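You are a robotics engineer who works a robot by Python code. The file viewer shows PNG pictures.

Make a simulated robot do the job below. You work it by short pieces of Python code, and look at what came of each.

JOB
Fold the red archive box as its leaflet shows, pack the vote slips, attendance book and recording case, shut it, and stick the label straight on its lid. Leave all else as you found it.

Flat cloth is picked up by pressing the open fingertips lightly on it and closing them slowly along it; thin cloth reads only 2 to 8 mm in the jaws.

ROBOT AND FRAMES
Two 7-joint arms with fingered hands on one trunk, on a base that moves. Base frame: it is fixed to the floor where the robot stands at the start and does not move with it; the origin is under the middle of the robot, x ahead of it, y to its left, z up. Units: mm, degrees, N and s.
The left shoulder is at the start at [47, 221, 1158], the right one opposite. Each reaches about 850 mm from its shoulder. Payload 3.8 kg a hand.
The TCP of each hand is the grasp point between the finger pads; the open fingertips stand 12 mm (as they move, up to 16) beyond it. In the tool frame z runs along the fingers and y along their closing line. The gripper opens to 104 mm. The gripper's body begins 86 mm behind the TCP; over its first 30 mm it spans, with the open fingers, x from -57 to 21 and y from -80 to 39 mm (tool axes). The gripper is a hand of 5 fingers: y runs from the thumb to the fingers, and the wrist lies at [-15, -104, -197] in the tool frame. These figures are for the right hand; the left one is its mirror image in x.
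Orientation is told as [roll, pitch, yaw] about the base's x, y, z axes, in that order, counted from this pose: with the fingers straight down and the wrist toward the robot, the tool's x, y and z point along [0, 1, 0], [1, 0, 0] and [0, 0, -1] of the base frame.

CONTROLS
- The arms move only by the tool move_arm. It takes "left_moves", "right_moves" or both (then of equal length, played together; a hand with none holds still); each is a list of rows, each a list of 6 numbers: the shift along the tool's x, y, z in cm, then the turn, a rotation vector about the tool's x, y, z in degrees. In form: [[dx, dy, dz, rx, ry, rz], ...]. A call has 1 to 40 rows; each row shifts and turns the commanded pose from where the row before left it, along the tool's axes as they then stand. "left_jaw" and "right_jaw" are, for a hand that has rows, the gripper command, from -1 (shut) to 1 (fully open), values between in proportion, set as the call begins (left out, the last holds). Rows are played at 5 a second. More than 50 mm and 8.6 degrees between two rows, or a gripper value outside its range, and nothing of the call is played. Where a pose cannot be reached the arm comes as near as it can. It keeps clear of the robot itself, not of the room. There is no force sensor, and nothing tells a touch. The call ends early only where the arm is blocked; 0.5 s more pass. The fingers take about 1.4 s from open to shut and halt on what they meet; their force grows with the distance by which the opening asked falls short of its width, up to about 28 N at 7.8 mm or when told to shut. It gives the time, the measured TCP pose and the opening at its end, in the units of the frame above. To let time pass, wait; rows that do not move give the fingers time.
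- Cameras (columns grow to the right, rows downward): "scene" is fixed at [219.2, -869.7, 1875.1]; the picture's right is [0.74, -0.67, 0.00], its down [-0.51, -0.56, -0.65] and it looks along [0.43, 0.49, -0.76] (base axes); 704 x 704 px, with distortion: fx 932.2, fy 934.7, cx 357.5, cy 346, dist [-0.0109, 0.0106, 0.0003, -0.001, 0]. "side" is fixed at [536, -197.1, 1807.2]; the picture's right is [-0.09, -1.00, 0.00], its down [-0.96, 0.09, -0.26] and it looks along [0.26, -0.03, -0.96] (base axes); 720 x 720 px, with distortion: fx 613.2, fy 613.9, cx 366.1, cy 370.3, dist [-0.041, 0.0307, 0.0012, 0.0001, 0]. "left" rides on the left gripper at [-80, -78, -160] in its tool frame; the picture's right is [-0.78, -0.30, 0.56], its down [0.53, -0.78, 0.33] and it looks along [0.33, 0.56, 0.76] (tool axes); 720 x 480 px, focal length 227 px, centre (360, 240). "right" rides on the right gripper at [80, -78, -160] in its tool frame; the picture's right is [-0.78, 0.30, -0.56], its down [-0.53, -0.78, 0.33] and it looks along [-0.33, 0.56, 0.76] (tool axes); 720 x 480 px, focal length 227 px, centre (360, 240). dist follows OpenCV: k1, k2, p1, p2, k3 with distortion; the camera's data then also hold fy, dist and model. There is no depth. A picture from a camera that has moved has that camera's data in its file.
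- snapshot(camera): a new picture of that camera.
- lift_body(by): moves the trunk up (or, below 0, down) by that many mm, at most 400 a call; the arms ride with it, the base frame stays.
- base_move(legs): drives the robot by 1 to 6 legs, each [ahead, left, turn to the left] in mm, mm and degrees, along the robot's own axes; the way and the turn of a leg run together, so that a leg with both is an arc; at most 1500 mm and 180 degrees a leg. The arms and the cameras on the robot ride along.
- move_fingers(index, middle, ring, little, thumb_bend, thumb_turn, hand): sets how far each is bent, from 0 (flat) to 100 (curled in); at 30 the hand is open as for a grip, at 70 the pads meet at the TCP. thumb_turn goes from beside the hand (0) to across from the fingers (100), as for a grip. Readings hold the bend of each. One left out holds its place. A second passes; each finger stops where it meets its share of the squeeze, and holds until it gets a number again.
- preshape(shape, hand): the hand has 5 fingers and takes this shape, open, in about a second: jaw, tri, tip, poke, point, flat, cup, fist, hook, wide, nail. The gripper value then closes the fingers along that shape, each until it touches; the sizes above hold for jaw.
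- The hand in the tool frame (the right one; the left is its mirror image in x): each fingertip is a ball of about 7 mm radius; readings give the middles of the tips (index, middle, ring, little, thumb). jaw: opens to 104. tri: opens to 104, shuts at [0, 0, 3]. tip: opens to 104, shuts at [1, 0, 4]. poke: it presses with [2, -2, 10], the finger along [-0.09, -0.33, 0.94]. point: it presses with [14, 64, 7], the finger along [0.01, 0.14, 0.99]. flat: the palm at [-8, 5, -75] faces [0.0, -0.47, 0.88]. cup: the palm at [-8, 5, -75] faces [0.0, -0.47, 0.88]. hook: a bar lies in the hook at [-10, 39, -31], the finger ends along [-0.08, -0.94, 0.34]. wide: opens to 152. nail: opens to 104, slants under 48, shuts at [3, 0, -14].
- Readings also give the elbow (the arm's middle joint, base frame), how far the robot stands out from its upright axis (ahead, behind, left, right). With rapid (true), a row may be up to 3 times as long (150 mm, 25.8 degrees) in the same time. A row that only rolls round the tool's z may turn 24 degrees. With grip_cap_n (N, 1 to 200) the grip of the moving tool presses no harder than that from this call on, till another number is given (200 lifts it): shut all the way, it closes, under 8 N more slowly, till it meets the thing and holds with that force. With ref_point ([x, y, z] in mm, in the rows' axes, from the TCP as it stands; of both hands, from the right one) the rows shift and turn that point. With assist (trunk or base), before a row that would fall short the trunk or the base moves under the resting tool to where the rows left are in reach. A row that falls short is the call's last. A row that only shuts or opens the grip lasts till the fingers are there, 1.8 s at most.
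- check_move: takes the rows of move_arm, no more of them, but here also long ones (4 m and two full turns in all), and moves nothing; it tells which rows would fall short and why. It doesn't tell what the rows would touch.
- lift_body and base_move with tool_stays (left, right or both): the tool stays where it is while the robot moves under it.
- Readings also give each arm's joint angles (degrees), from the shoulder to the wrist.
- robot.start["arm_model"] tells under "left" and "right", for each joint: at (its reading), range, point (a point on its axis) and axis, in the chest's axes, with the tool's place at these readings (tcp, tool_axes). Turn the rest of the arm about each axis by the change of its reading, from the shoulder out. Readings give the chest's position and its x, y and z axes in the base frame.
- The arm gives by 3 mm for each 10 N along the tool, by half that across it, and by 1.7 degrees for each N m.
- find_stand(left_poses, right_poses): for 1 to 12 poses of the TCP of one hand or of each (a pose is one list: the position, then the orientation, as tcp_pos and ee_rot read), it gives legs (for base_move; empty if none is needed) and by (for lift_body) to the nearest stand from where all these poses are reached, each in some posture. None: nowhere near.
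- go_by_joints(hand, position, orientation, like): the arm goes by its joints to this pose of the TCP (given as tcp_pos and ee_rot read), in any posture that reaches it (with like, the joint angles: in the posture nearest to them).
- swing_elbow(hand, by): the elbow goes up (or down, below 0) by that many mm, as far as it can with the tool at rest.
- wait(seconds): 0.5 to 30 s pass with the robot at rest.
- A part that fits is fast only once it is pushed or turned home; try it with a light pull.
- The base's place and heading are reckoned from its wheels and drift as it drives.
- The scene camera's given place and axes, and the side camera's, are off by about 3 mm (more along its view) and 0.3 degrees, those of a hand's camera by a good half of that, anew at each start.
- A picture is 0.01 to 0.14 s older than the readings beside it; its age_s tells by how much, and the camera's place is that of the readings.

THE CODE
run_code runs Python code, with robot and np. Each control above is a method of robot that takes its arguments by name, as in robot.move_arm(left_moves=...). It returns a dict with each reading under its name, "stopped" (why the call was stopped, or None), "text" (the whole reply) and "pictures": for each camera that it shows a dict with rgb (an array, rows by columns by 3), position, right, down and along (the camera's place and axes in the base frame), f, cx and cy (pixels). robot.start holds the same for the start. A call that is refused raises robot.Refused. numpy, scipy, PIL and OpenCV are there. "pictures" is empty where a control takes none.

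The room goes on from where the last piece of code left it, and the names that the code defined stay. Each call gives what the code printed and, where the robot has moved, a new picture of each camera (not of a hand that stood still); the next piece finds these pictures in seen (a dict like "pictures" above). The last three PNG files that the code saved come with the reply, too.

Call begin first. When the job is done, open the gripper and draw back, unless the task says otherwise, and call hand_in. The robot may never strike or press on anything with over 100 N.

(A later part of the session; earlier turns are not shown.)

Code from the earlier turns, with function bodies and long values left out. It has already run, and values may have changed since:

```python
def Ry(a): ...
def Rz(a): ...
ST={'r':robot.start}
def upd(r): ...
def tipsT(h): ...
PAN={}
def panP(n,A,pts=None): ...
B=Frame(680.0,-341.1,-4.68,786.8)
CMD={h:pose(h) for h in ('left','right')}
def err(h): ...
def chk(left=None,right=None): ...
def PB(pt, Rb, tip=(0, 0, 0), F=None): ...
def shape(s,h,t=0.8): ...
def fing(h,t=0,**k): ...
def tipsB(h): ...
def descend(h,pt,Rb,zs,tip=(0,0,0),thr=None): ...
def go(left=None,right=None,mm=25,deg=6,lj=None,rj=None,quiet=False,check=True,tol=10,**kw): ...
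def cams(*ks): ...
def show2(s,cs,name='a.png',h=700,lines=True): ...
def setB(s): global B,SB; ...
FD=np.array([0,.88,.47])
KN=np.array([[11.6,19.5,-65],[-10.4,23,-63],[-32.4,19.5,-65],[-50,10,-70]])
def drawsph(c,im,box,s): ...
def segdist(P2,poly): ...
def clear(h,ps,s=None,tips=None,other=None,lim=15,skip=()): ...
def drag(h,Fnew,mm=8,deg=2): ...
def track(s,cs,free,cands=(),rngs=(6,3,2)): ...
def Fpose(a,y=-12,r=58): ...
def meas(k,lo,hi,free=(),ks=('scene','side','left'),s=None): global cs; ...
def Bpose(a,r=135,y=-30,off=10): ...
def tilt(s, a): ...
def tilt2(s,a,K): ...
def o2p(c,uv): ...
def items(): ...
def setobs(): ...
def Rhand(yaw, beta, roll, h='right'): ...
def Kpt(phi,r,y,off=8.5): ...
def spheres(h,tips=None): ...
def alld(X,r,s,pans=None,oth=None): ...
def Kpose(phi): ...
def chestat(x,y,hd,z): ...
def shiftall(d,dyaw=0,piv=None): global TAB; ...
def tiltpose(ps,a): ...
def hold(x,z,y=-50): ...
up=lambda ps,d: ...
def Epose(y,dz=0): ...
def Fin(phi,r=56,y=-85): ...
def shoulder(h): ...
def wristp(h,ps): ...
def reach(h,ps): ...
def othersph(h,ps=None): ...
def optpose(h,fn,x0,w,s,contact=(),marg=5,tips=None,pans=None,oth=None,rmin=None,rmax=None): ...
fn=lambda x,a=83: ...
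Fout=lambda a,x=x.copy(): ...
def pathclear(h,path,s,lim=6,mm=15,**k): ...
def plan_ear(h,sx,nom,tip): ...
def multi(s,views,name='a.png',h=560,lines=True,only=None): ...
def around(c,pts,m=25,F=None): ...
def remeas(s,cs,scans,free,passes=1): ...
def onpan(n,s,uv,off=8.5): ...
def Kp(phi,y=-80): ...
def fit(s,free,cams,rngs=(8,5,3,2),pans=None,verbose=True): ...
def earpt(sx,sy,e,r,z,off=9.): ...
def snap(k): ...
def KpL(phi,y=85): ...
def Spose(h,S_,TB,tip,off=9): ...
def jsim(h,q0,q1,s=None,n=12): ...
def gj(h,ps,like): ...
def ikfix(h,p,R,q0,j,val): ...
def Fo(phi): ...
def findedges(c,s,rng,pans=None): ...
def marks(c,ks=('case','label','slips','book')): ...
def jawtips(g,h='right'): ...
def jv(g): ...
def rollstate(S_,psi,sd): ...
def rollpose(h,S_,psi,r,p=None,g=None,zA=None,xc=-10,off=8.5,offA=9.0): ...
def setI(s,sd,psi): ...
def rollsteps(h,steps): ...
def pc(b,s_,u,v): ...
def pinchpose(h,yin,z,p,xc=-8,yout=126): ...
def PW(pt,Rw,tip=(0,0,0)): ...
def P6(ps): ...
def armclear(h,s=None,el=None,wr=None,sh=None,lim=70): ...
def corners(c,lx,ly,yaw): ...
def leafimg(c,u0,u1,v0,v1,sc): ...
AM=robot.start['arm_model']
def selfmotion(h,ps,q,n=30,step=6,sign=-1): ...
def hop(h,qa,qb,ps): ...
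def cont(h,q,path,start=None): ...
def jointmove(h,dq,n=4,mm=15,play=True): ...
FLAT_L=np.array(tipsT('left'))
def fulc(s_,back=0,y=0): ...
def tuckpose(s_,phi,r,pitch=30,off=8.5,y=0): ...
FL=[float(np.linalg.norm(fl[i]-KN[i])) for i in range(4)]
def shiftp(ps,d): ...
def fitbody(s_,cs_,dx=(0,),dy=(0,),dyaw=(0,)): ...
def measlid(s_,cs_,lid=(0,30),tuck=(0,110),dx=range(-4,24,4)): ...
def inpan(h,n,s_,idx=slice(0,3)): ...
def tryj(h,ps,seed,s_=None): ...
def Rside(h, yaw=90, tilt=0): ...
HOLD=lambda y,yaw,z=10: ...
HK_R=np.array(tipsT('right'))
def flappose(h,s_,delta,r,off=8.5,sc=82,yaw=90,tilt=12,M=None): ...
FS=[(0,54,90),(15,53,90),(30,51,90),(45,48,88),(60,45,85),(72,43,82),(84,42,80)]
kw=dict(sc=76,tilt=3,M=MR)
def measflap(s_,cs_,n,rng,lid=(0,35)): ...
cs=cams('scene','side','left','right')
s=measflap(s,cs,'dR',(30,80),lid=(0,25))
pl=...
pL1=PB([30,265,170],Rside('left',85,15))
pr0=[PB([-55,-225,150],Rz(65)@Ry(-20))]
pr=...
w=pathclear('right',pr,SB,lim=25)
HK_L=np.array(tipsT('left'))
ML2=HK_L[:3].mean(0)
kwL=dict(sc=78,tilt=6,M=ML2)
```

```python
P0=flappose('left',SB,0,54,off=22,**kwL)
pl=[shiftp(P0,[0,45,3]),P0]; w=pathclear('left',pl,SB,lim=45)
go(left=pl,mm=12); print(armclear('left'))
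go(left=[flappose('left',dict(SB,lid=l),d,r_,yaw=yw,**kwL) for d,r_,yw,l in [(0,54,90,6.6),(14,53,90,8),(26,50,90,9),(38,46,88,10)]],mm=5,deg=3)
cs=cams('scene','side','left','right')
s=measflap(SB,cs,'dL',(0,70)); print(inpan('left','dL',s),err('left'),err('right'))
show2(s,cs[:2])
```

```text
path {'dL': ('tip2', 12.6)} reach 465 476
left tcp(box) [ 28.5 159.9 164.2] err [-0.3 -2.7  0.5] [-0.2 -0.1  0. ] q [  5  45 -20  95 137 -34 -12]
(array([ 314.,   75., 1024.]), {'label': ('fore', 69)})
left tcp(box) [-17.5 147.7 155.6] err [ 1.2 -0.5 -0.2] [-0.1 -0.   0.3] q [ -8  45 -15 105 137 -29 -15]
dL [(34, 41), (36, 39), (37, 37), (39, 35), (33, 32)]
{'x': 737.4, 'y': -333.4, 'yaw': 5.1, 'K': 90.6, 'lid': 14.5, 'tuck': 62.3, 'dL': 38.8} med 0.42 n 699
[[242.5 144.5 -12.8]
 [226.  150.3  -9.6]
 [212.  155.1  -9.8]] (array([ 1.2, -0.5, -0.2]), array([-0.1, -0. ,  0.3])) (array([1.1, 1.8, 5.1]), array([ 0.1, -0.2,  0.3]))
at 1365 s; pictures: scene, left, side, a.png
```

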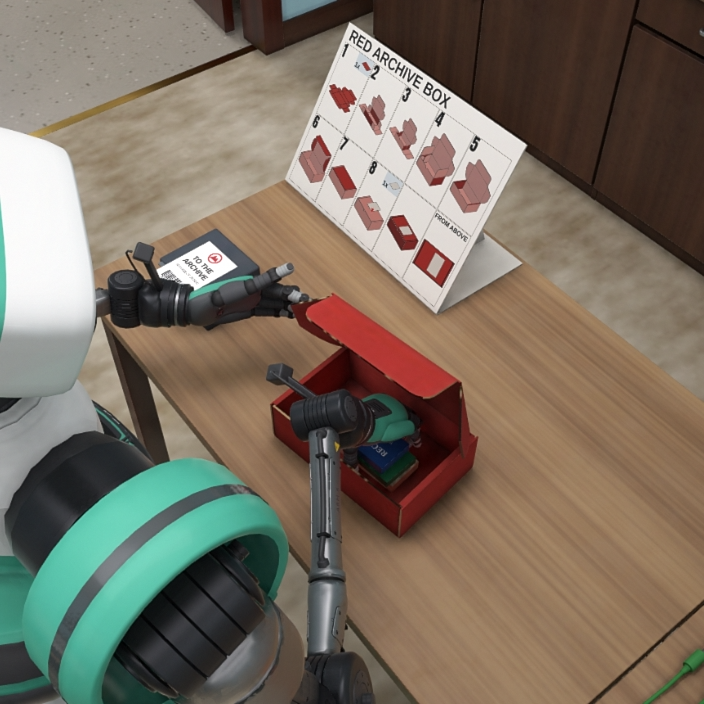

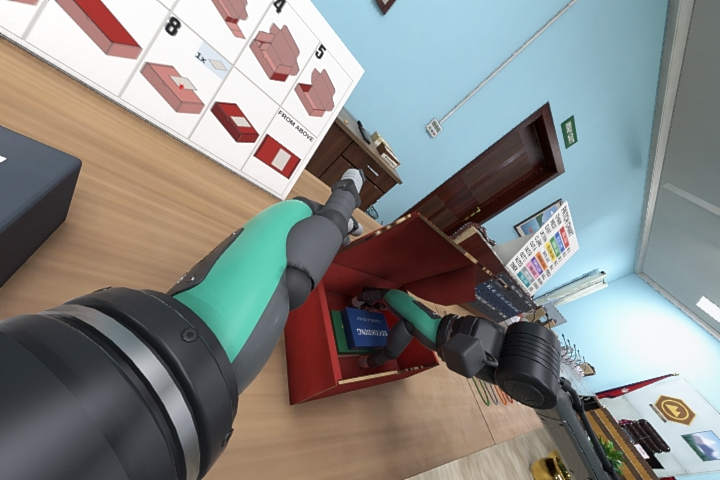

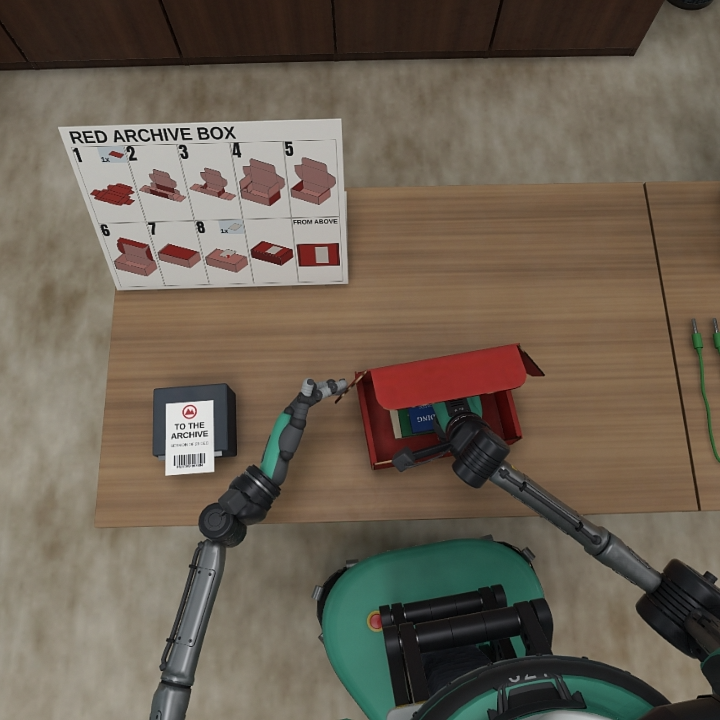

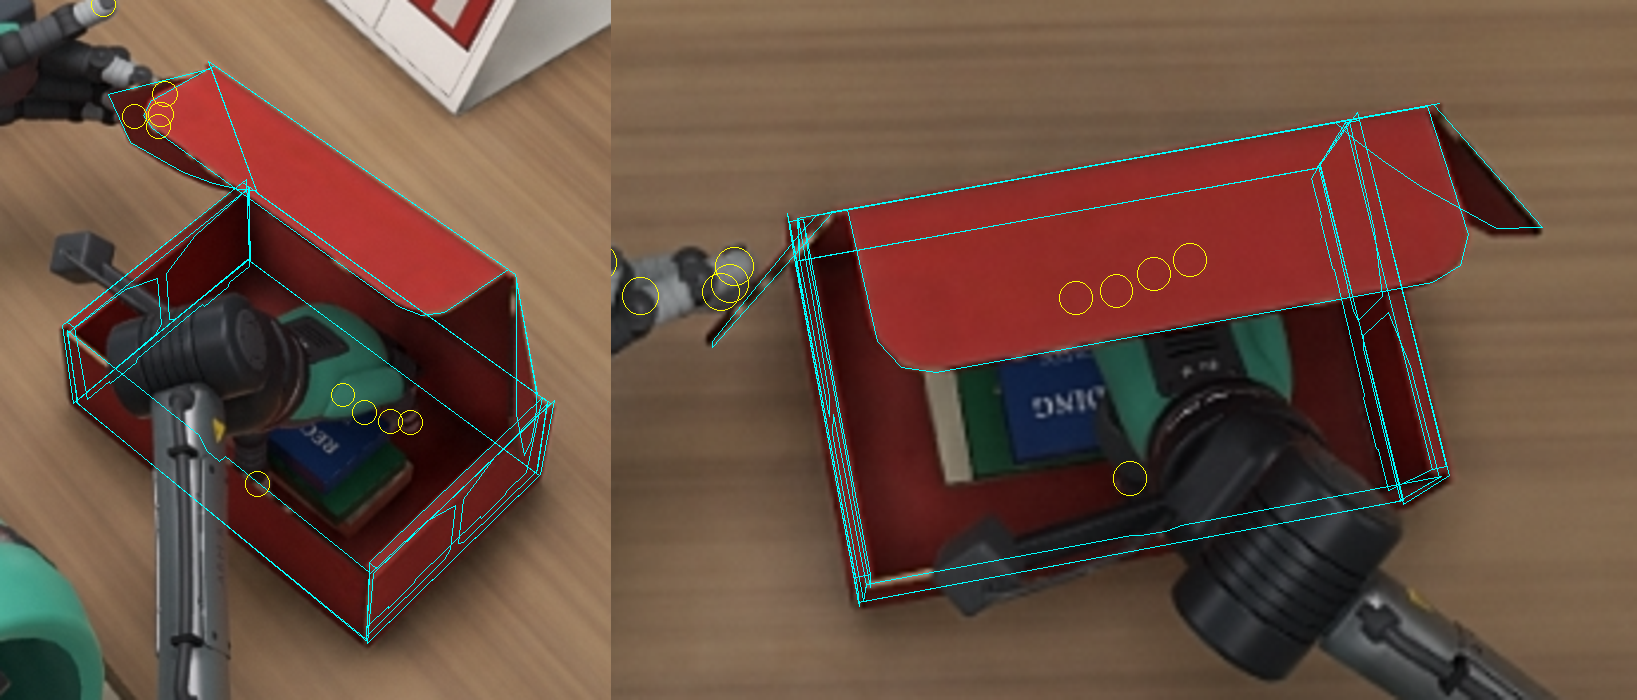

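```python
setB(s)
seq=[(54,44,88,13),(66,43,86,11.5),(77,42,84,10),(88,42,82,9)]
go(left=[flappose('left',dict(SB,lid=l),d,r_,yaw=yw,**kwL) for d,r_,yw,l in seq],mm=5,deg=3)
cs1=cams('scene','side','left','right')
go(left=[flappose('left',dict(SB,lid=8),d,r_,yaw=84,off=o,**kwL) for d,r_,o in [(72,42,8.5),(56,44,9),(44,46,14)]]+[PB([-25,215,175],Rside('left',80,12))],mm=8)
s1=measflap(SB,cs1,'dL',(50,105),lid=(0,25))
go(right=HOLD(-5,-1,20),mm=6)
cs=cams('scene','side','left','right')
s=measflap(s1,cs,'dL',(30,80),lid=(0,25)); s=fit(s,['x','y','yaw','K','F','lid','tuck','dL','dR'],cs,rngs=(3,2)); setB(s)
show2(s,cs[:2])
```

```text
left tcp(box) [-33.9 111.6 154.5] err [1.4 0.7 1. ] [-0.2 -0.2  0.2] q [-12  41 -17 112 133 -17 -16]
left tcp(box) [-23.4 213.6 173.3] err [ 1.6 -1.4 -1.7] [-0.1  0.1 -0.2] q [-21  53  -2 113 138 -22 -12]
dL [(92, 40), (93, 37), (90, 36), (89, 31), (95, 31)]
{'x': 737.7, 'y': -333.6, 'yaw': 5.0, 'K': 91.0, 'lid': 10.5, 'tuck': 61.4, 'dL': 87.9} med 0.48 n 731
right tcp(box) [-3.  -4.5 19.4] err [ 0.5  0.5 -0.6] [0.  0.  0.2] q [ 16  13 -44 101  -8 -76  47]
dL [(58, 68), (57, 68), (60, 67), (55, 66), (61, 64)]
{'x': 737.1, 'y': -333.6, 'yaw': 5.0, 'K': 89.4, 'lid': 9.5, 'tuck': 61.6, 'dL': 57.0} med 0.51 n 785
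{'x': 736.9, 'y': -333.6, 'yaw': 5.0, 'K': 89.1, 'F': 89.8, 'lid': 9.8, 'tuck': 61.5, 'dL': 57.0, 'dR': 52.4} med 0.49 n 797
at 1372 s; pictures: scene, right, left, side, a.png
```

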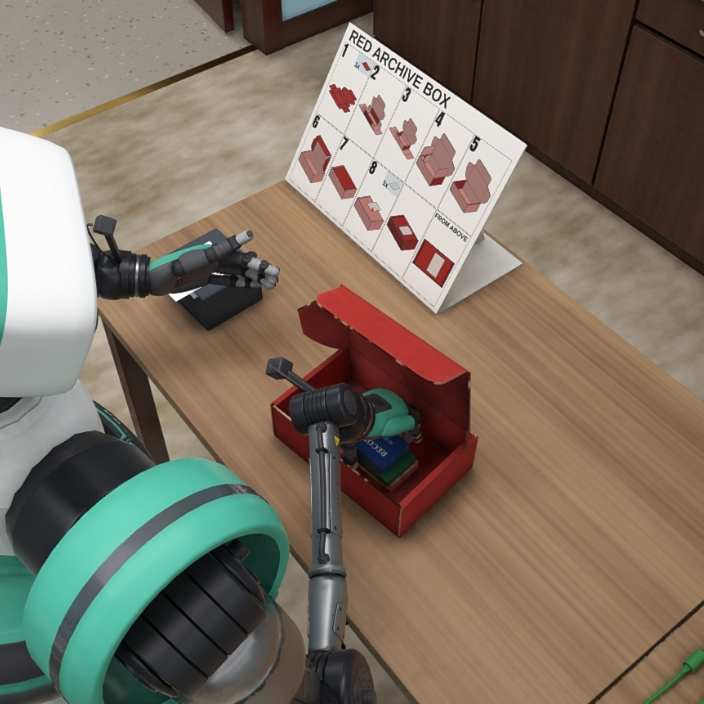

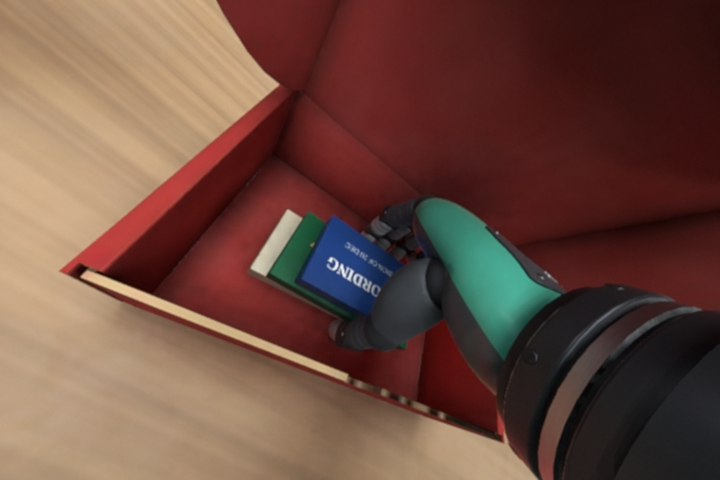

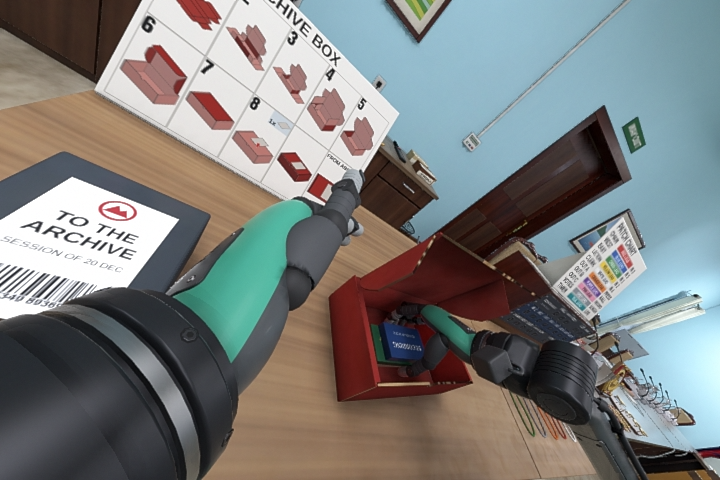

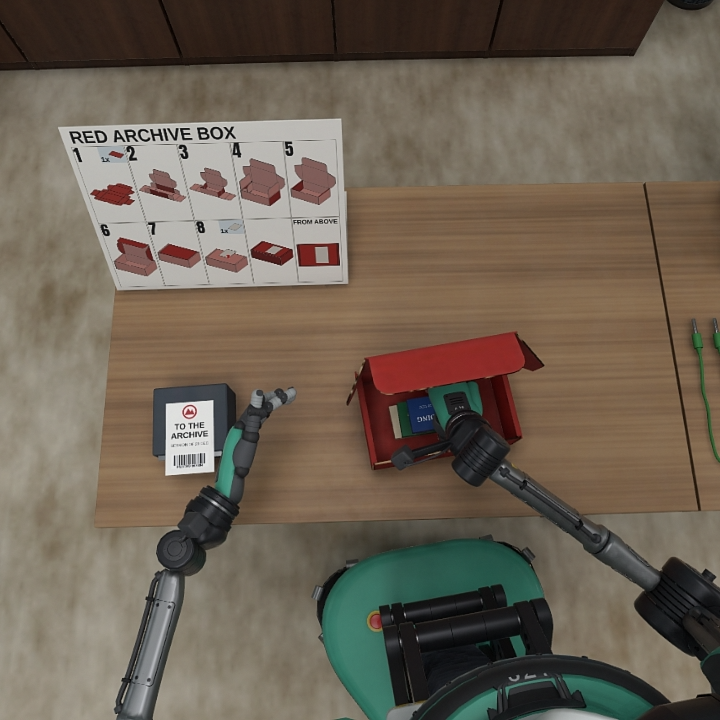

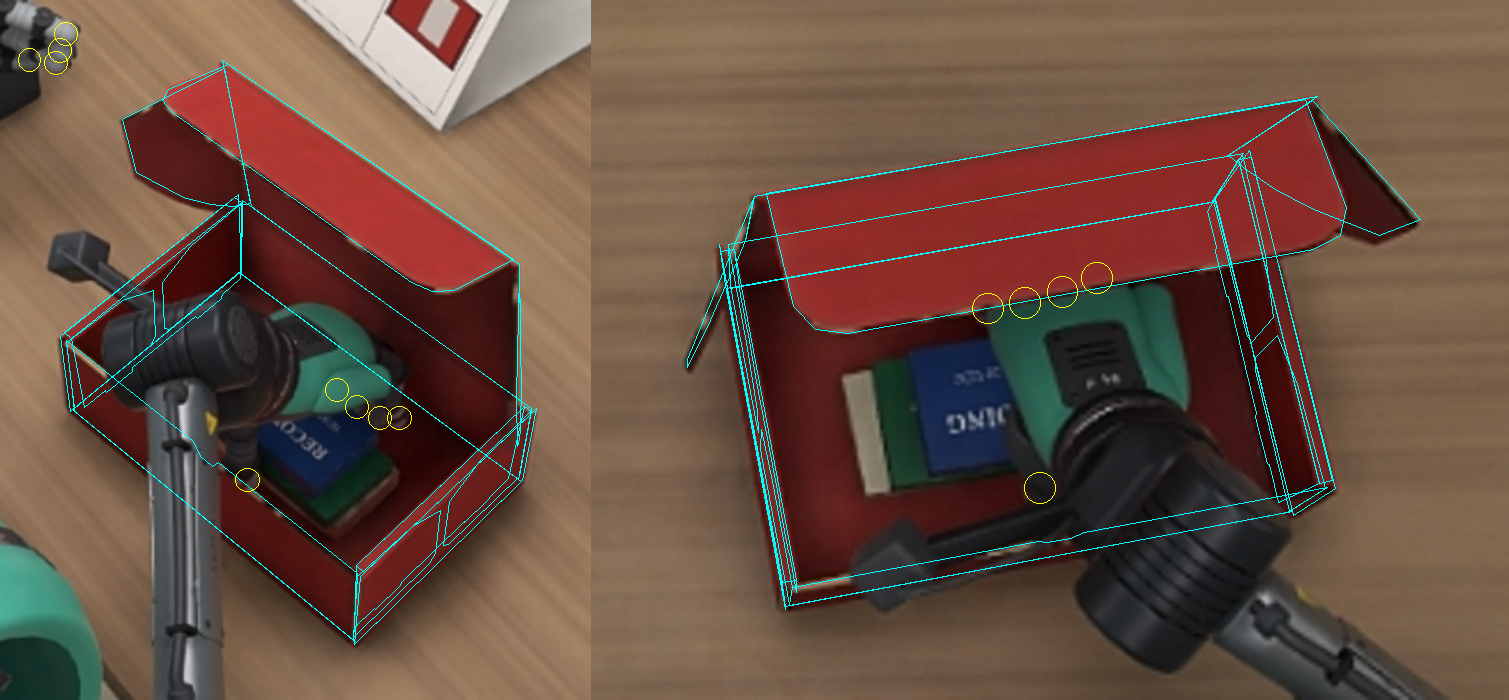

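```python
import inspect
print({k:(v[0],v[1],v[2]) for k,v in PAN.items()})
cs=cams(); show2(SB,cs[:2],'a.png',h=700)
```

```text
{'base': (None, None, None), 'F': ('base', (-74.5, 0), (0, 1)), 'K': ('base', (74.5, 0), (0, -1)), 'lid': ('K', (147, 0), (0, -1)), 'tuck': ('lid', (294, 0), (0, -1)), 'eKL': ('K', (0, 115), (1, 0)), 'eFL': ('F', (0, 115), (1, 0)), 'dL': ('lid', (0, 107.5), (1, 0)), 'SL': ('base', (0, 117), (1, 0)), 'rL': ('SL', (0, 191.5), (1, 0)), 'IL': ('rL', (0, 197.5), (1, 0)), 'eKR': ('K', (0, -115), (-1, 0)), 'eFR': ('F', (0, -115), (-1, 0)), 'dR': ('lid', (0, -107.5), (-1, 0)), 'SR': ('base', (0, -117), (-1, 0)), 'rR': ('SR', (0, -191.5), (-1, 0)), 'IR': ('rR', (0, -197.5), (-1, 0))}
at 1372 s; pictures: a.png
```

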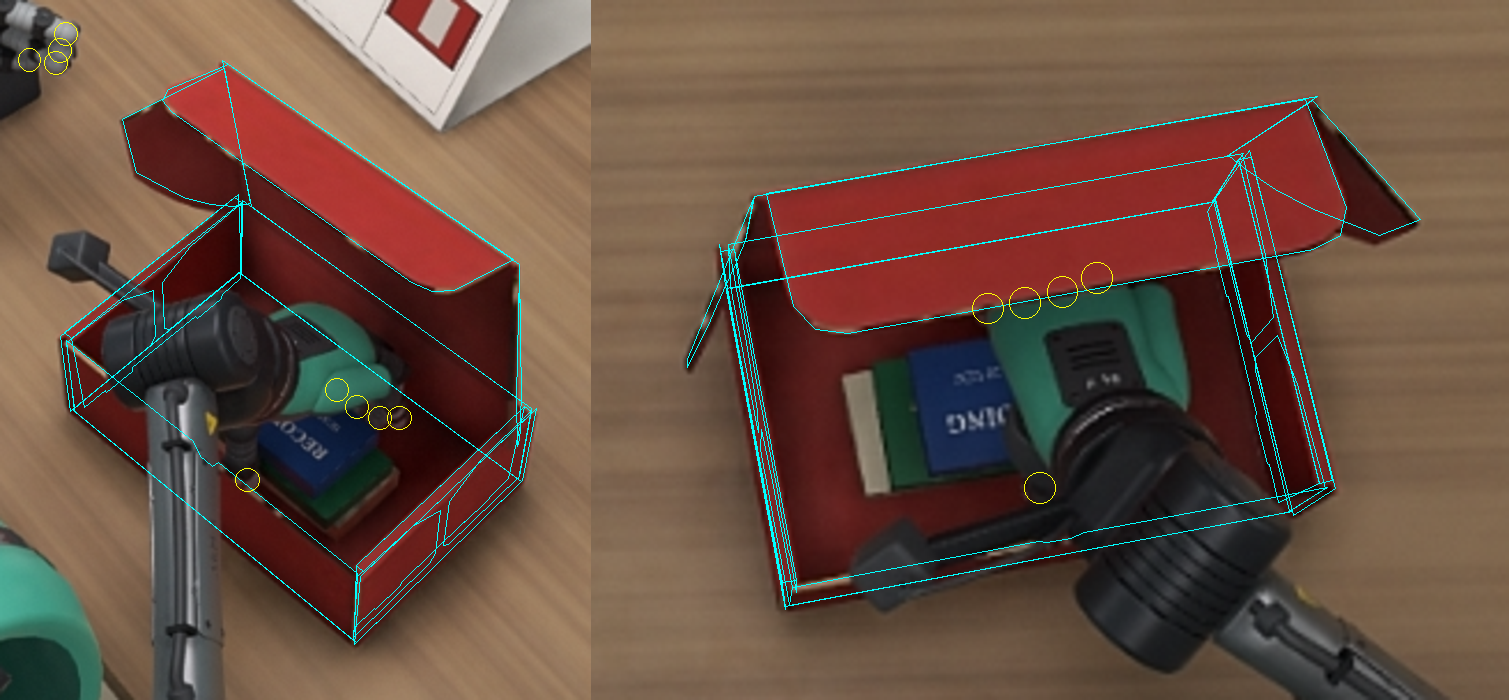

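```python
print(tipsB('right'))
path=[HOLD(-5,-1,52),PB([-20,-5,84],Rz(0)),PB([-50,-10,106],Rz(12)),PB([-88,-100,120],Rz(48)),PB([-88,-190,135],Rz(62)@Ry(-8)),PB([-55,-225,150],Rz(65)@Ry(-20))]
old=CMD['right']
for p in path:
    pathclear('right',[p],SB,lim=25); CMD['right']=p
CMD['right']=old
```

```text
[[ 39.8   1.6  15.6]
 [ 39.4 -15.6  15.1]
 [ 40.6 -32.9  18.8]
 [ 41.  -47.1  32.2]
 [-45.1  -4.1  16.1]]
path {'table': ('tip1', 19.4), 'base': ('tip1', 18.6), 'F': ('f4', 10.2), 'K': ('f1', 10.4), 'lid': ('f1', 8.8)} reach 421 433
path {'F': ('tip4', 6.8), 'K': ('f1', 18.8), 'lid': ('f1', 12.5)} reach 393 412
path {'F': ('tip4', 6.9)} reach 353 379
path {} reach 314 342
path {} reach 315 344
path {} reach 356 398
at 1372 s; pictures: none, as the robot has not moved
```

```python
go(right=path[:3],mm=10,deg=4)
go(right=path[3:],mm=18,deg=5)
cs=cams('scene','side')
s=measlid(SB,cs)
s=fit(s,['x','y','yaw','K','lid','tuck','dL','dR'],cs,rngs=(4,3,2))
show2(s,cs,'a.png',h=700)
print(armclear('right'),armclear('left'))
```

```text
right tcp(box) [-48.6 -10.  104.7] err [ 1.4  0.  -1.3] [-0.1 -0.3  0.1] q [ 16  20 -42 122   3 -86  36]
right tcp(box) [ -54.3 -224.   149.5] err [ 0.7  1.  -0.5] [ 0.3 -0.   0.1] q [ -8  59   2 112 107 -57 -63]
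tuck [(60, 75), (61, 75), (63, 75), (58, 75), (57, 74)]
{'x': 734.2, 'y': -334.3, 'yaw': 5.2, 'K': 90.1, 'lid': 7.5, 'tuck': 62.8} med 0.47 n 549
{'x': 734.2, 'y': -334.2, 'yaw': 5.1, 'K': 90.3, 'lid': 7.1, 'tuck': 63.0, 'dL': 58.8, 'dR': 53.2} med 0.45 n 539
(array([ 345., -818., 1089.]), {}) (array([ 230.,   98., 1067.]), {})
at 1379 s; pictures: scene, right, side, a.png
```

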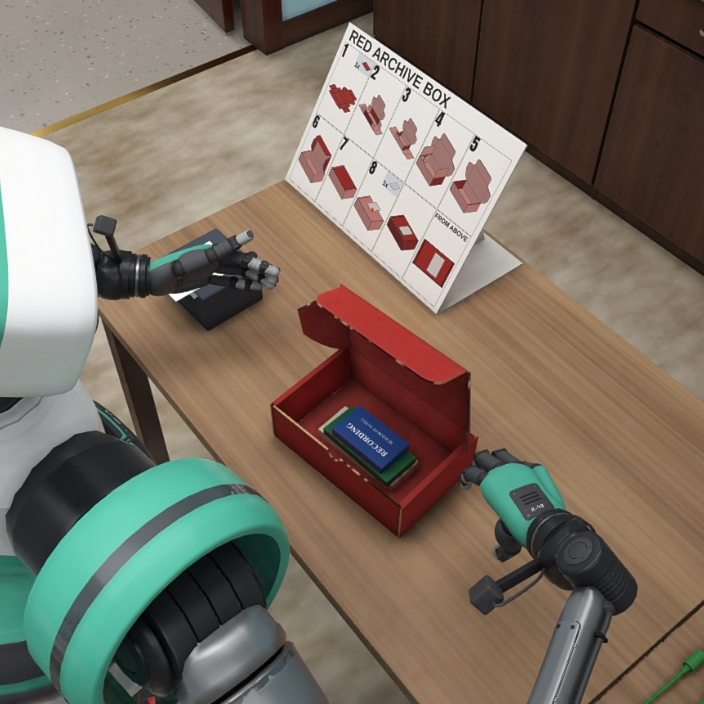

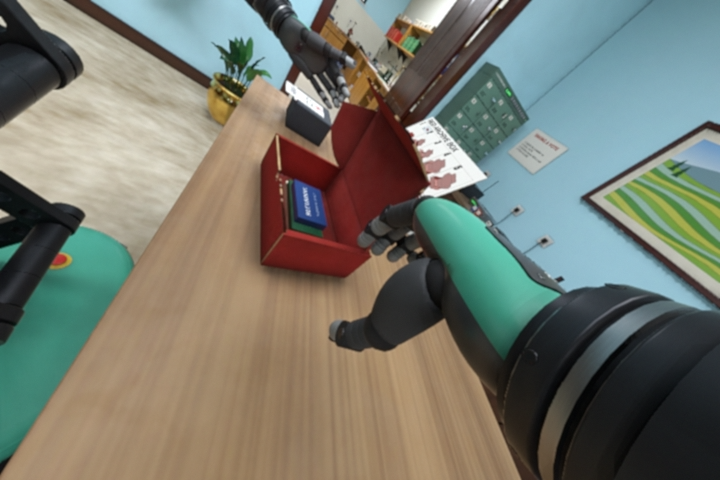

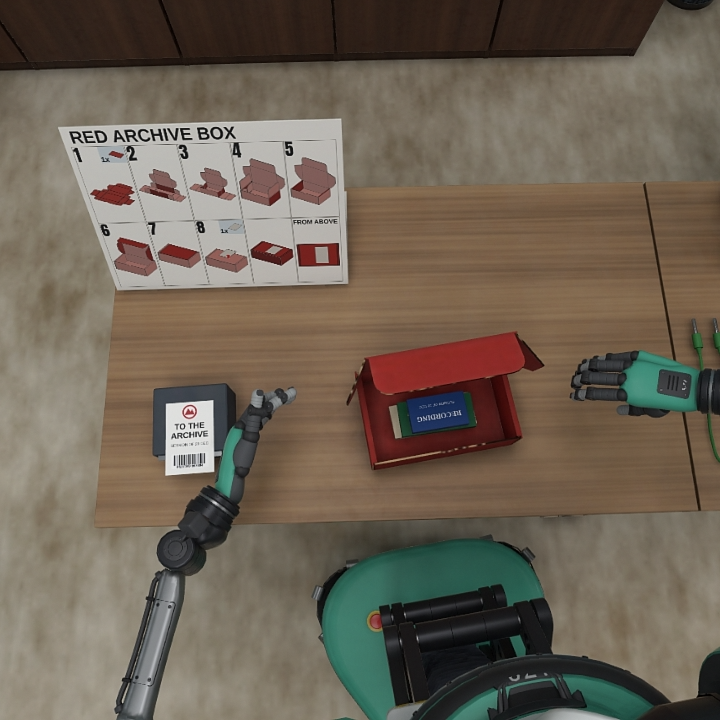

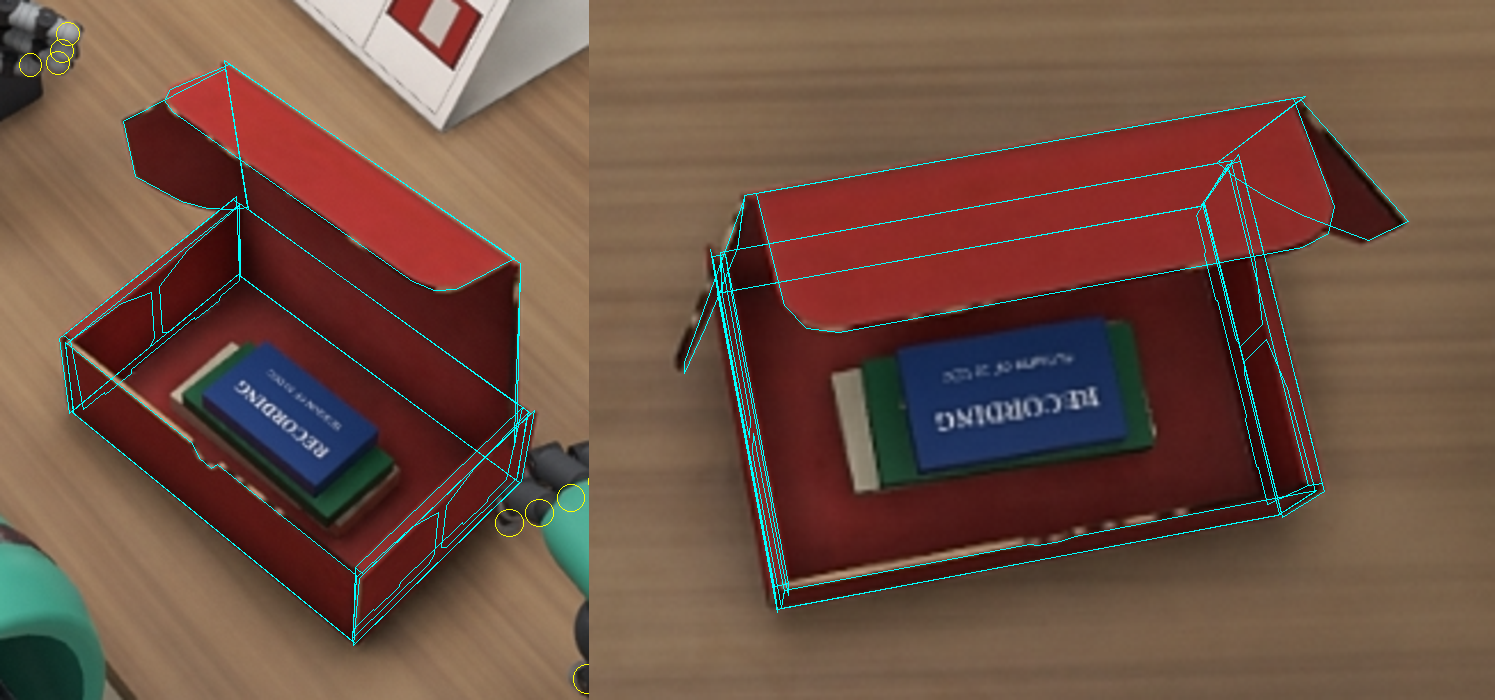

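```python
setB(s)
print(shoulder('right'),shoulder('left'),KN,FL,FD)
print(kw,kwL,HK_R,HK_L,FLAT_L)
print(clear('right',CMD['right'],SB,lim=120),clear('left',CMD['left'],SB,lim=120))
print(tipsT('left'))
```

```text
[ 327.2 -568.2 1239.7] [ 293.9 -127.2 1239.6] [[ 11.6  19.5 -65. ]
 [-10.4  23.  -63. ]
 [-32.4  19.5 -65. ]
 [-50.   10.  -70. ]] [87.21146713592198, 94.0145733383926, 89.31998656515796, 74.06038077136789] [0.  0.9 0.5]
{'sc': 76, 'tilt': 3, 'M': array([-11.3,  54.8,   2.6])} {'sc': 78, 'tilt': 6, 'M': array([10.8, 55.3,  2.2])} [[  5.5  53.3   4.6]
 [-10.8  55.1   4.1]
 [-28.5  56.   -1. ]
 [-50.8  65.6 -24.5]
 [ 39.8  57.3 -46.6]] [[ -6.1  55.5   3.9]
 [ 10.6  54.5   3.5]
 [ 27.9  56.   -0.7]
 [ 51.3  66.6 -27.4]
 [-41.1  57.3 -47.1]] [[-11.4  97.1 -25.2]
 [ 10.9 106.5 -19.8]
 [ 31.8  98.8 -23.9]
 [ 55.1  75.7 -36.2]
 [-40.4  57.4 -46.6]]
{'F': ('tip0', 109.3), 'lid': ('f2', 102.0), 'tuck': ('f1', 90.0), 'eFR': ('tip0', 107.8), 'dR': ('f1', 41.8), 'SR': ('tip0', 101.4), 'rR': ('tip0', 101.4), 'IR': ('tip0', 105.2)} {'disp': ('f3', 74.0), 'label': ('f3', 84.1), 'lid': ('tip0', 107.1), 'tuck': ('tip0', 116.6), 'dL': ('tip0', 75.9)}
[[ -5.7  55.    4.8]
 [ 11.   54.1   3.1]
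 [ 27.3  55.8   0.4]
 [ 48.4  57.5 -19.6]
 [-41.1  57.3 -47.1]]
at 1379 s; pictures: none, as the robot has not moved
```

```python
go(right=shiftp(CMD['right'],[-5,-50,15]),mm=20)
shape('flat','right',0.5)
fing('right',0.6,index=20,middle=20,ring=0,little=0)
fing('left',0.6,index=20,middle=20,ring=0,little=0)
print(tipsT('right'),tipsT('left'))
print({k:v for k,v in ST['r'].items() if 'bend' in k or 'finger' in k and 'tips' not in k})
```

```text
right tcp(box) [ -57.  -273.4  163.4] err [ 0.8  1.1 -1.6] [ 0.3 -0.   0.1] q [-14  60  12 108 112 -64 -68]
[[  7.5  71.9  -3.8]
 [-10.3  77.3  -0.1]
 [-33.3  98.5 -23.3]
 [-54.9  76.2 -35.7]
 [ 40.9  56.7 -47.3]] [[ -6.4  72.5  -4.2]
 [ 11.4  76.3   0.4]
 [ 31.9  97.1 -24.1]
 [ 53.2  66.3 -26.3]
 [-41.1  57.3 -47.1]]
{'left_finger_gap': 42.1, 'left_bend': [19.0, 20.0, 0.0, 14.0, 72.0, 6.0], 'right_finger_gap': 41.4, 'right_bend': [21.0, 20.0, 0.0, 0.0, 34.0, 6.0]}
at 1386 s; pictures: scene, right, left, side
```

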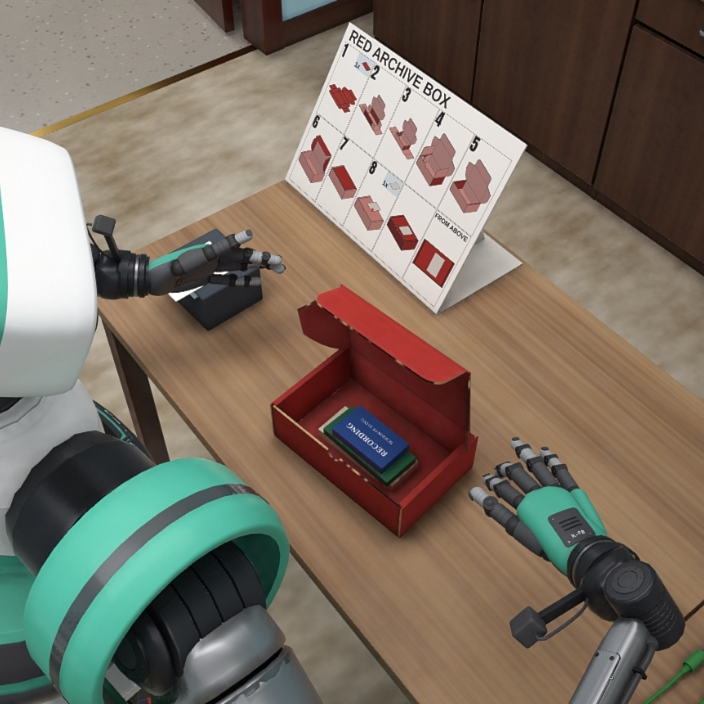

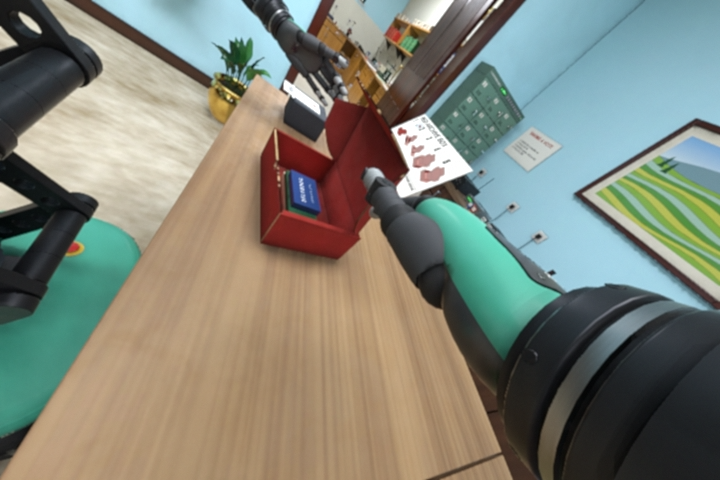

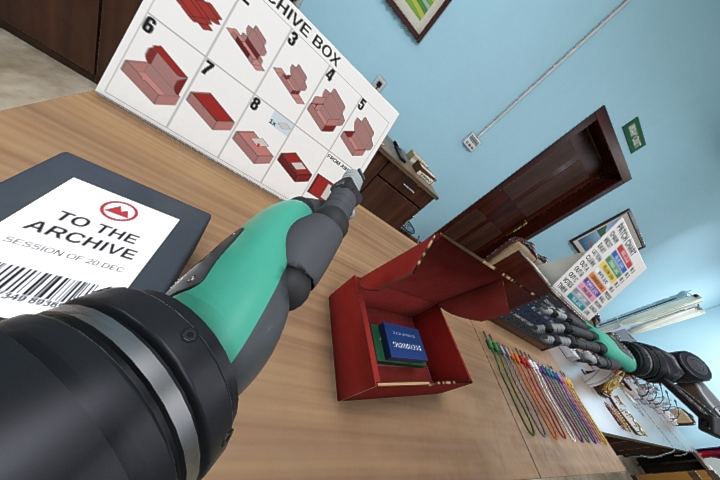

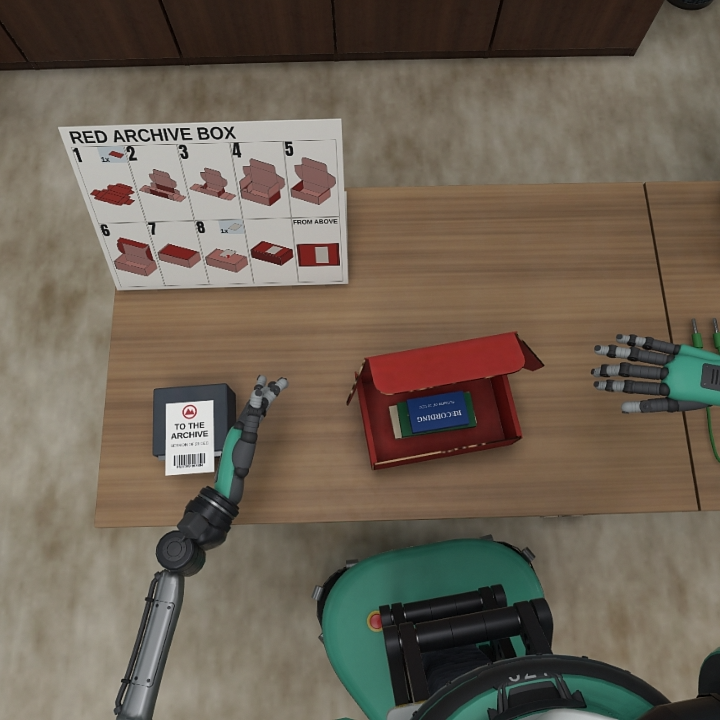

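```python
go(left=shiftp(CMD['left'],[0,0,2]),grip_cap_n=200)
fing('left',0.5,index=20,middle=20,ring=0,little=0)
print(tipsT('left'),ST['r']['left_bend'])
T2={h:tipsT(h).copy() for h in ('left','right')}
M2={h:T2[h][:2].mean(0) for h in T2}
def stt(s_,tau,dl,dr): return dict(s_,lid=tau+90-s_['K'],dL=dl,dR=dr)
def clap(h,s_,tau,delta,sc=106,d=45,off=8.5,yaw=25,beta=15,roll=90,M=None):
    n='dR' if h=='right' else 'dL'; sy=-1 if h=='right' else 1
    P=onpan(n,stt(s_,tau,delta,delta),(147+sc,sy*(107.5+d)),off)
    return PB(P,Rhand(-sy*yaw,beta,roll,h),M2[h] if M is None else M)
for beta in (5,15,25):
  for tau,de in ((7,55),(7,75),(7,95),(30,95),(45,95),(58,95)):
    for h in ('right',):
        ps=clap(h,SB,tau,de,beta=beta)
        print(beta,tau,de,h,np.round(B.l(ps[0])),round(reach(h,ps)),round(reach('left',clap('left',SB,tau,de,beta=beta))),clear(h,ps,stt(SB,tau,de,de),lim=14,other=clap('left',SB,tau,de,beta=beta)), np.round(B.l(ps[0]+T2[h][:2]@ps[1].T),0).tolist())
```

```text
left tcp(box) [-21.4 215.9 177.4] err [0.1 0.3 0.4] [-0.   0.2 -0.2] q [-22  54  -1 113 138 -22 -12]
[[ -6.4  72.5  -4.2]
 [ 11.4  76.3   0.4]
 [ 31.9  97.1 -24.1]
 [ 55.   76.3 -38.6]
 [-41.1  57.3 -47.1]] [19.0, 20.0, 0.0, 0.0, 72.0, 6.0]
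5 7 55 right [ -45. -134.  181.] 403 385 {'dR': ('tip1', 0.1)} [[27.0, -142.0, 183.0], [32.0, -139.0, 165.0]]
5 7 75 right [ -54. -121.  180.] 394 378 {'dR': ('tip1', -0.4)} [[18.0, -129.0, 182.0], [22.0, -126.0, 164.0]]
5 7 95 right [ -58. -106.  179.] 387 373 {'dR': ('tip1', -0.8)} [[14.0, -113.0, 181.0], [18.0, -111.0, 163.0]]
5 30 95 right [ -92. -106.  149.] 389 375 {'dR': ('tip1', -0.4)} [[-20.0, -113.0, 151.0], [-16.0, -111.0, 132.0]]
5 45 95 right [-107. -106.  122.] 403 389 {'dR': ('tip1', -0.2), 'SR': ('tip2', 11.9), 'rR': ('tip2', 11.9)} [[-35.0, -113.0, 124.0], [-31.0, -111.0, 106.0]]
5 58 95 right [-114. -106.   97.] 420 407 {'eFR': ('tip1', 5.5), 'dR': ('tip1', -0.1), 'SR': ('tip1', 1.8), 'rR': ('tip1', -1.4), 'IR': ('tip1', -1.4)} [[-42.0, -113.0, 99.0], [-38.0, -111.0, 81.0]]
15 7 55 right [ -43. -133.  192.] 378 359 {'dR': ('tip1', -0.2)} [[29.0, -141.0, 183.0], [30.0, -140.0, 164.0]]
15 7 75 right [ -52. -120.  191.] 368 351 {'dR': ('tip1', -0.1)} [[20.0, -128.0, 182.0], [21.0, -127.0, 163.0]]
15 7 95 right [ -56. -105.  190.] 361 345 {'dR': ('tip1', 0.1)} [[15.0, -113.0, 182.0], [17.0, -111.0, 163.0]]
15 30 95 right [ -90. -105.  160.] 359 344 {'dR': ('tip1', 0.4)} [[-19.0, -113.0, 151.0], [-18.0, -111.0, 132.0]]
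15 45 95 right [-105. -105.  133.] 370 356 {'dR': ('tip1', 0.6), 'SR': ('tip2', 13.8), 'rR': ('tip2', 13.8)} [[-34.0, -113.0, 125.0], [-32.0, -111.0, 106.0]]
15 58 95 right [-112. -105.  108.] 386 373 {'eFR': ('tip1', 5.0), 'dR': ('tip1', 0.7), 'SR': ('tip1', 1.1), 'rR': ('tip1', -1.8), 'IR': ('tip1', -1.8)} [[-41.0, -113.0, 99.0], [-39.0, -111.0, 81.0]]
25 7 55 right [ -39. -132.  203.] 361 343 {'dR': ('tip1', -0.5)} [[30.0, -140.0, 183.0], [29.0, -140.0, 164.0]]
25 7 75 right [ -48. -119.  201.] 350 333 {'dR': ('tip1', 0.2)} [[21.0, -127.0, 182.0], [19.0, -127.0, 163.0]]
25 7 95 right [ -52. -103.  201.] 343 328 {'dR': ('tip0', 0.5)} [[17.0, -112.0, 182.0], [15.0, -112.0, 163.0]]
25 30 95 right [ -87. -103.  170.] 336 321 {'dR': ('tip0', 0.2)} [[-17.0, -112.0, 151.0], [-19.0, -112.0, 132.0]]
25 45 95 right [-101. -103.  144.] 344 330 {'dR': ('tip0', 0.1)} [[-32.0, -112.0, 125.0], [-34.0, -112.0, 106.0]]
25 58 95 right [-108. -103.  119.] 358 345 {'eFR': ('tip1', 4.7), 'dR': ('tip0', -0.1), 'SR': ('tip1', 0.6), 'rR': ('tip1', -1.8), 'IR': ('tip1', -1.8)} [[-39.0, -112.0, 99.0], [-41.0, -112.0, 81.0]]
at 1388 s; pictures: scene, side
```

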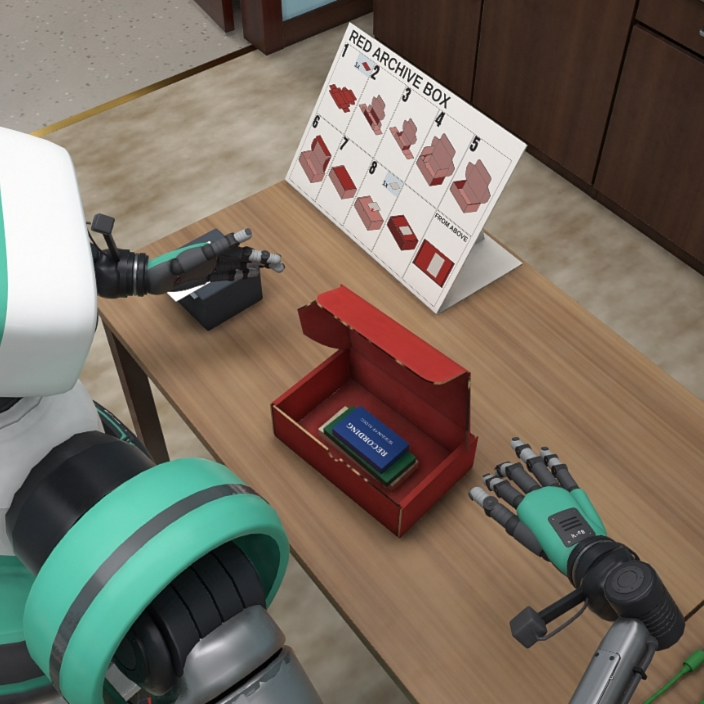

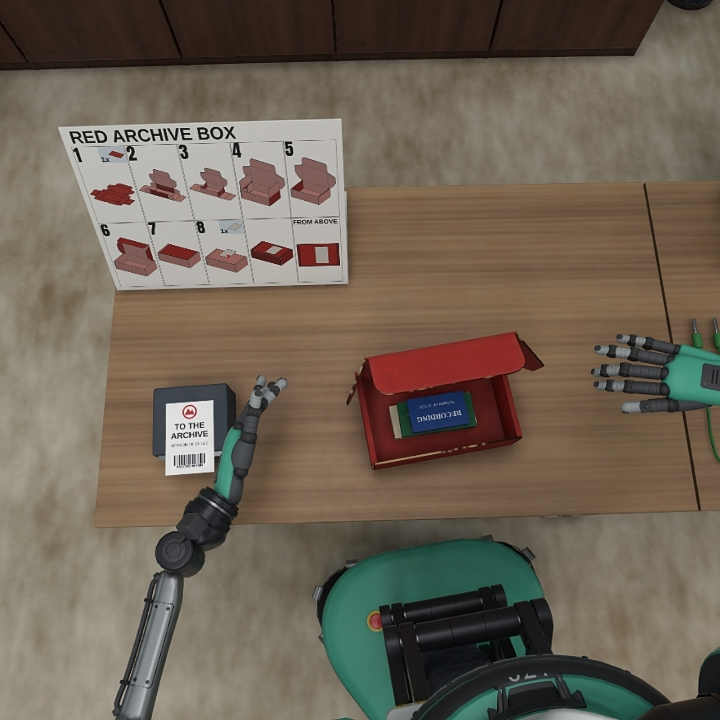

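```python
ck=dict(sc=108,d=40,yaw=25,beta=10)
preR=shiftp(clap('right',SB,7.4,53,**ck),[5,-45,0]); preL=shiftp(clap('left',SB,7.4,58,**ck),[5,45,0])
midR=shiftp(preR,[-10,-70,10])
pathclear('right',[midR,preR],SB,lim=60); pathclear('left',[preL],SB,lim=60)
q,e=cont('right',ST['r']['right_joint angles'],[midR,preR]); print(np.round(q),e)
q,e=cont('left',ST['r']['left_joint angles'],[preL]); print(np.round(q),e)
print(AM['right']['range'])
chk(left=[preL,preL],right=[midR,preR])
```

```text
path {'dR': ('tip1', 39.0)} reach 411 454
path {'dL': ('tip1', 40.7)} reach 385 390
[-18.  53.  -1. 109. 136. -35.   1.] 0.005569143320470834
[-17.  57.  -8. 115. 141. -24.  -3.] 0.007482401916445216
[[-66.0, 170.0], [-23.0, 147.0], [-147.0, 147.0], [2.0, 144.0], [-164.0, 164.0], [-115.0, 115.0], [-172.0, 172.0]]
every row is in reach
left fingertips at the last pose, as now bent (base frame): [[754.0, -150.0, 970.0], [755.0, -153.0, 952.0], [770.0, -124.0, 930.0], [744.0, -112.0, 911.0], [739.0, -112.0, 1010.0]]
right fingertips at the last pose, as now bent (base frame): [[789.0, -514.0, 970.0], [791.0, -512.0, 950.0], [809.0, -537.0, 927.0], [785.0, -552.0, 910.0], [781.0, -555.0, 1008.0]]
at 1388 s; pictures: scene, side
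```

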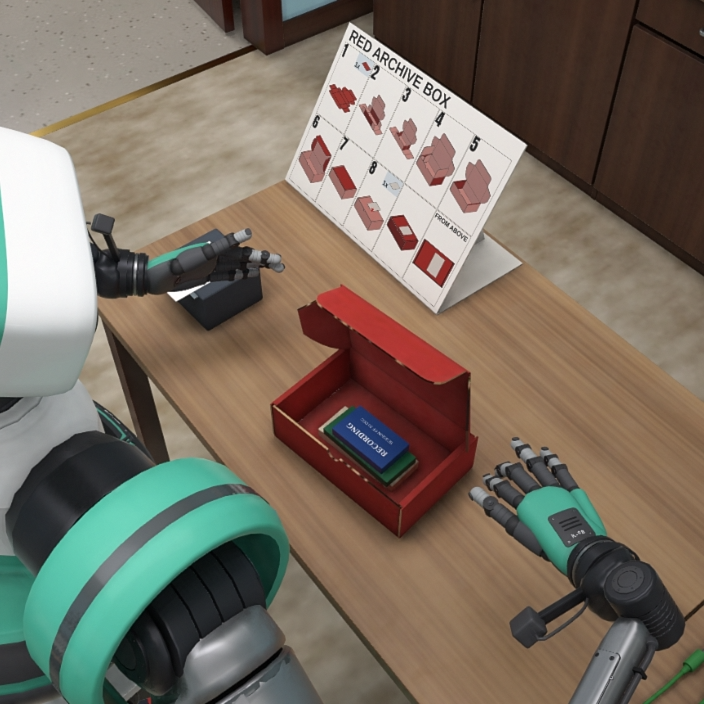

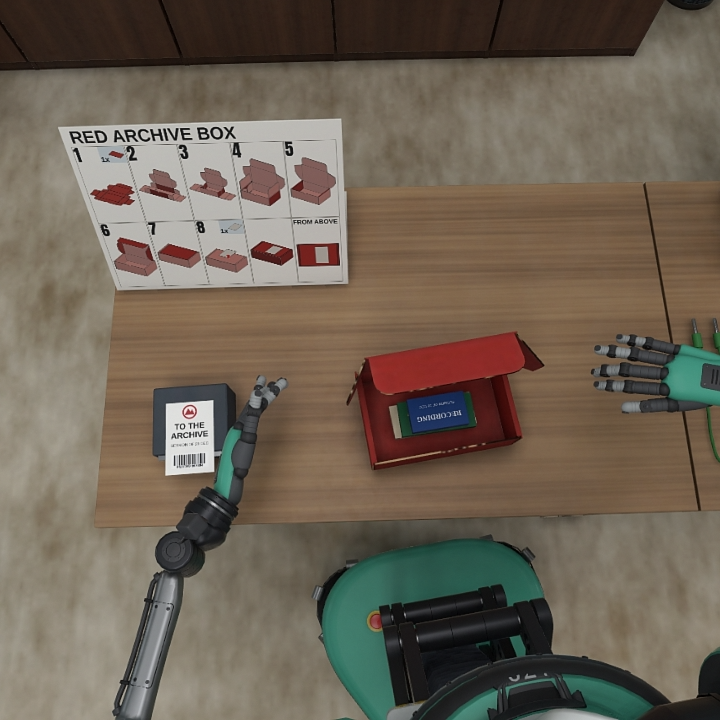

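```python
go(left=[preL,preL],right=[midR,preR],mm=20,deg=6)
aR=clap('right',SB,7.4,53,off=15,**ck); aL=clap('left',SB,7.4,58,off=15,**ck)
pathclear('right',[aR],SB,lim=20); pathclear('left',[aL],SB,lim=20)
go(left=aL,right=aR,mm=10)
cs=cams()
s=fit(SB,['x','y','yaw','K','lid','tuck','dL','dR'],cs[:2],rngs=(3,2))
print(inpan('right','dR',s,slice(0,2)),inpan('left','dL',s,slice(0,2)))
pts=np.r_[panP('dL',s),panP('dR',s),panP('base',s)]
multi(s,[around(c,pts,20) for c in cs[:2]],'a.png',h=750)
multi(s,[around(cs[2],np.r_[panP('dL',s),panP('rL',s)],20),around(cs[3],np.r_[panP('dR',s),panP('rR',s)],20)],'b.png',h=700)
```

```text
left tcp(box) [-34.2 174.4 190.7] err [ 2.7 -0.1  1.2] [-0.1 -0.1  0.2] q [-17  56  -8 115 139 -24  -2]
right tcp(box) [ -33.6 -177.   188.5] err [ 1.1  0.  -0.3] [ 0.1 -0.1  0.2] q [-17  50   0 109 133 -37   3]
path {'dR': ('tip1', 6.6)} reach 394 404
path {'dL': ('tip1', 6.1)} reach 373 380
left tcp(box) [-37.6 133.9 190.7] err [ 0.9 -1.1  0.7] [-0.1 -0.1  0.2] q [-12  56 -16 118 135 -17   2]
right tcp(box) [ -37.2 -137.   189.7] err [-1.4  0.2  0.4] [ 0.1 -0.1  0.1] q [-15  50  -5 113 128 -30   6]
{'x': 734.3, 'y': -334.4, 'yaw': 5.2, 'K': 90.1, 'lid': 7.4, 'tuck': 62.8, 'dL': 59.2, 'dR': 54.8} med 0.47 n 551
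[[ 265.3 -148.7  -15.7]
 [ 246.4 -147.3  -14.2]] [[265.1 146.2 -17.4]
 [246.6 145.6 -14.1]]
at 1394 s; pictures: scene, right, left, side, a.png, b.png
```

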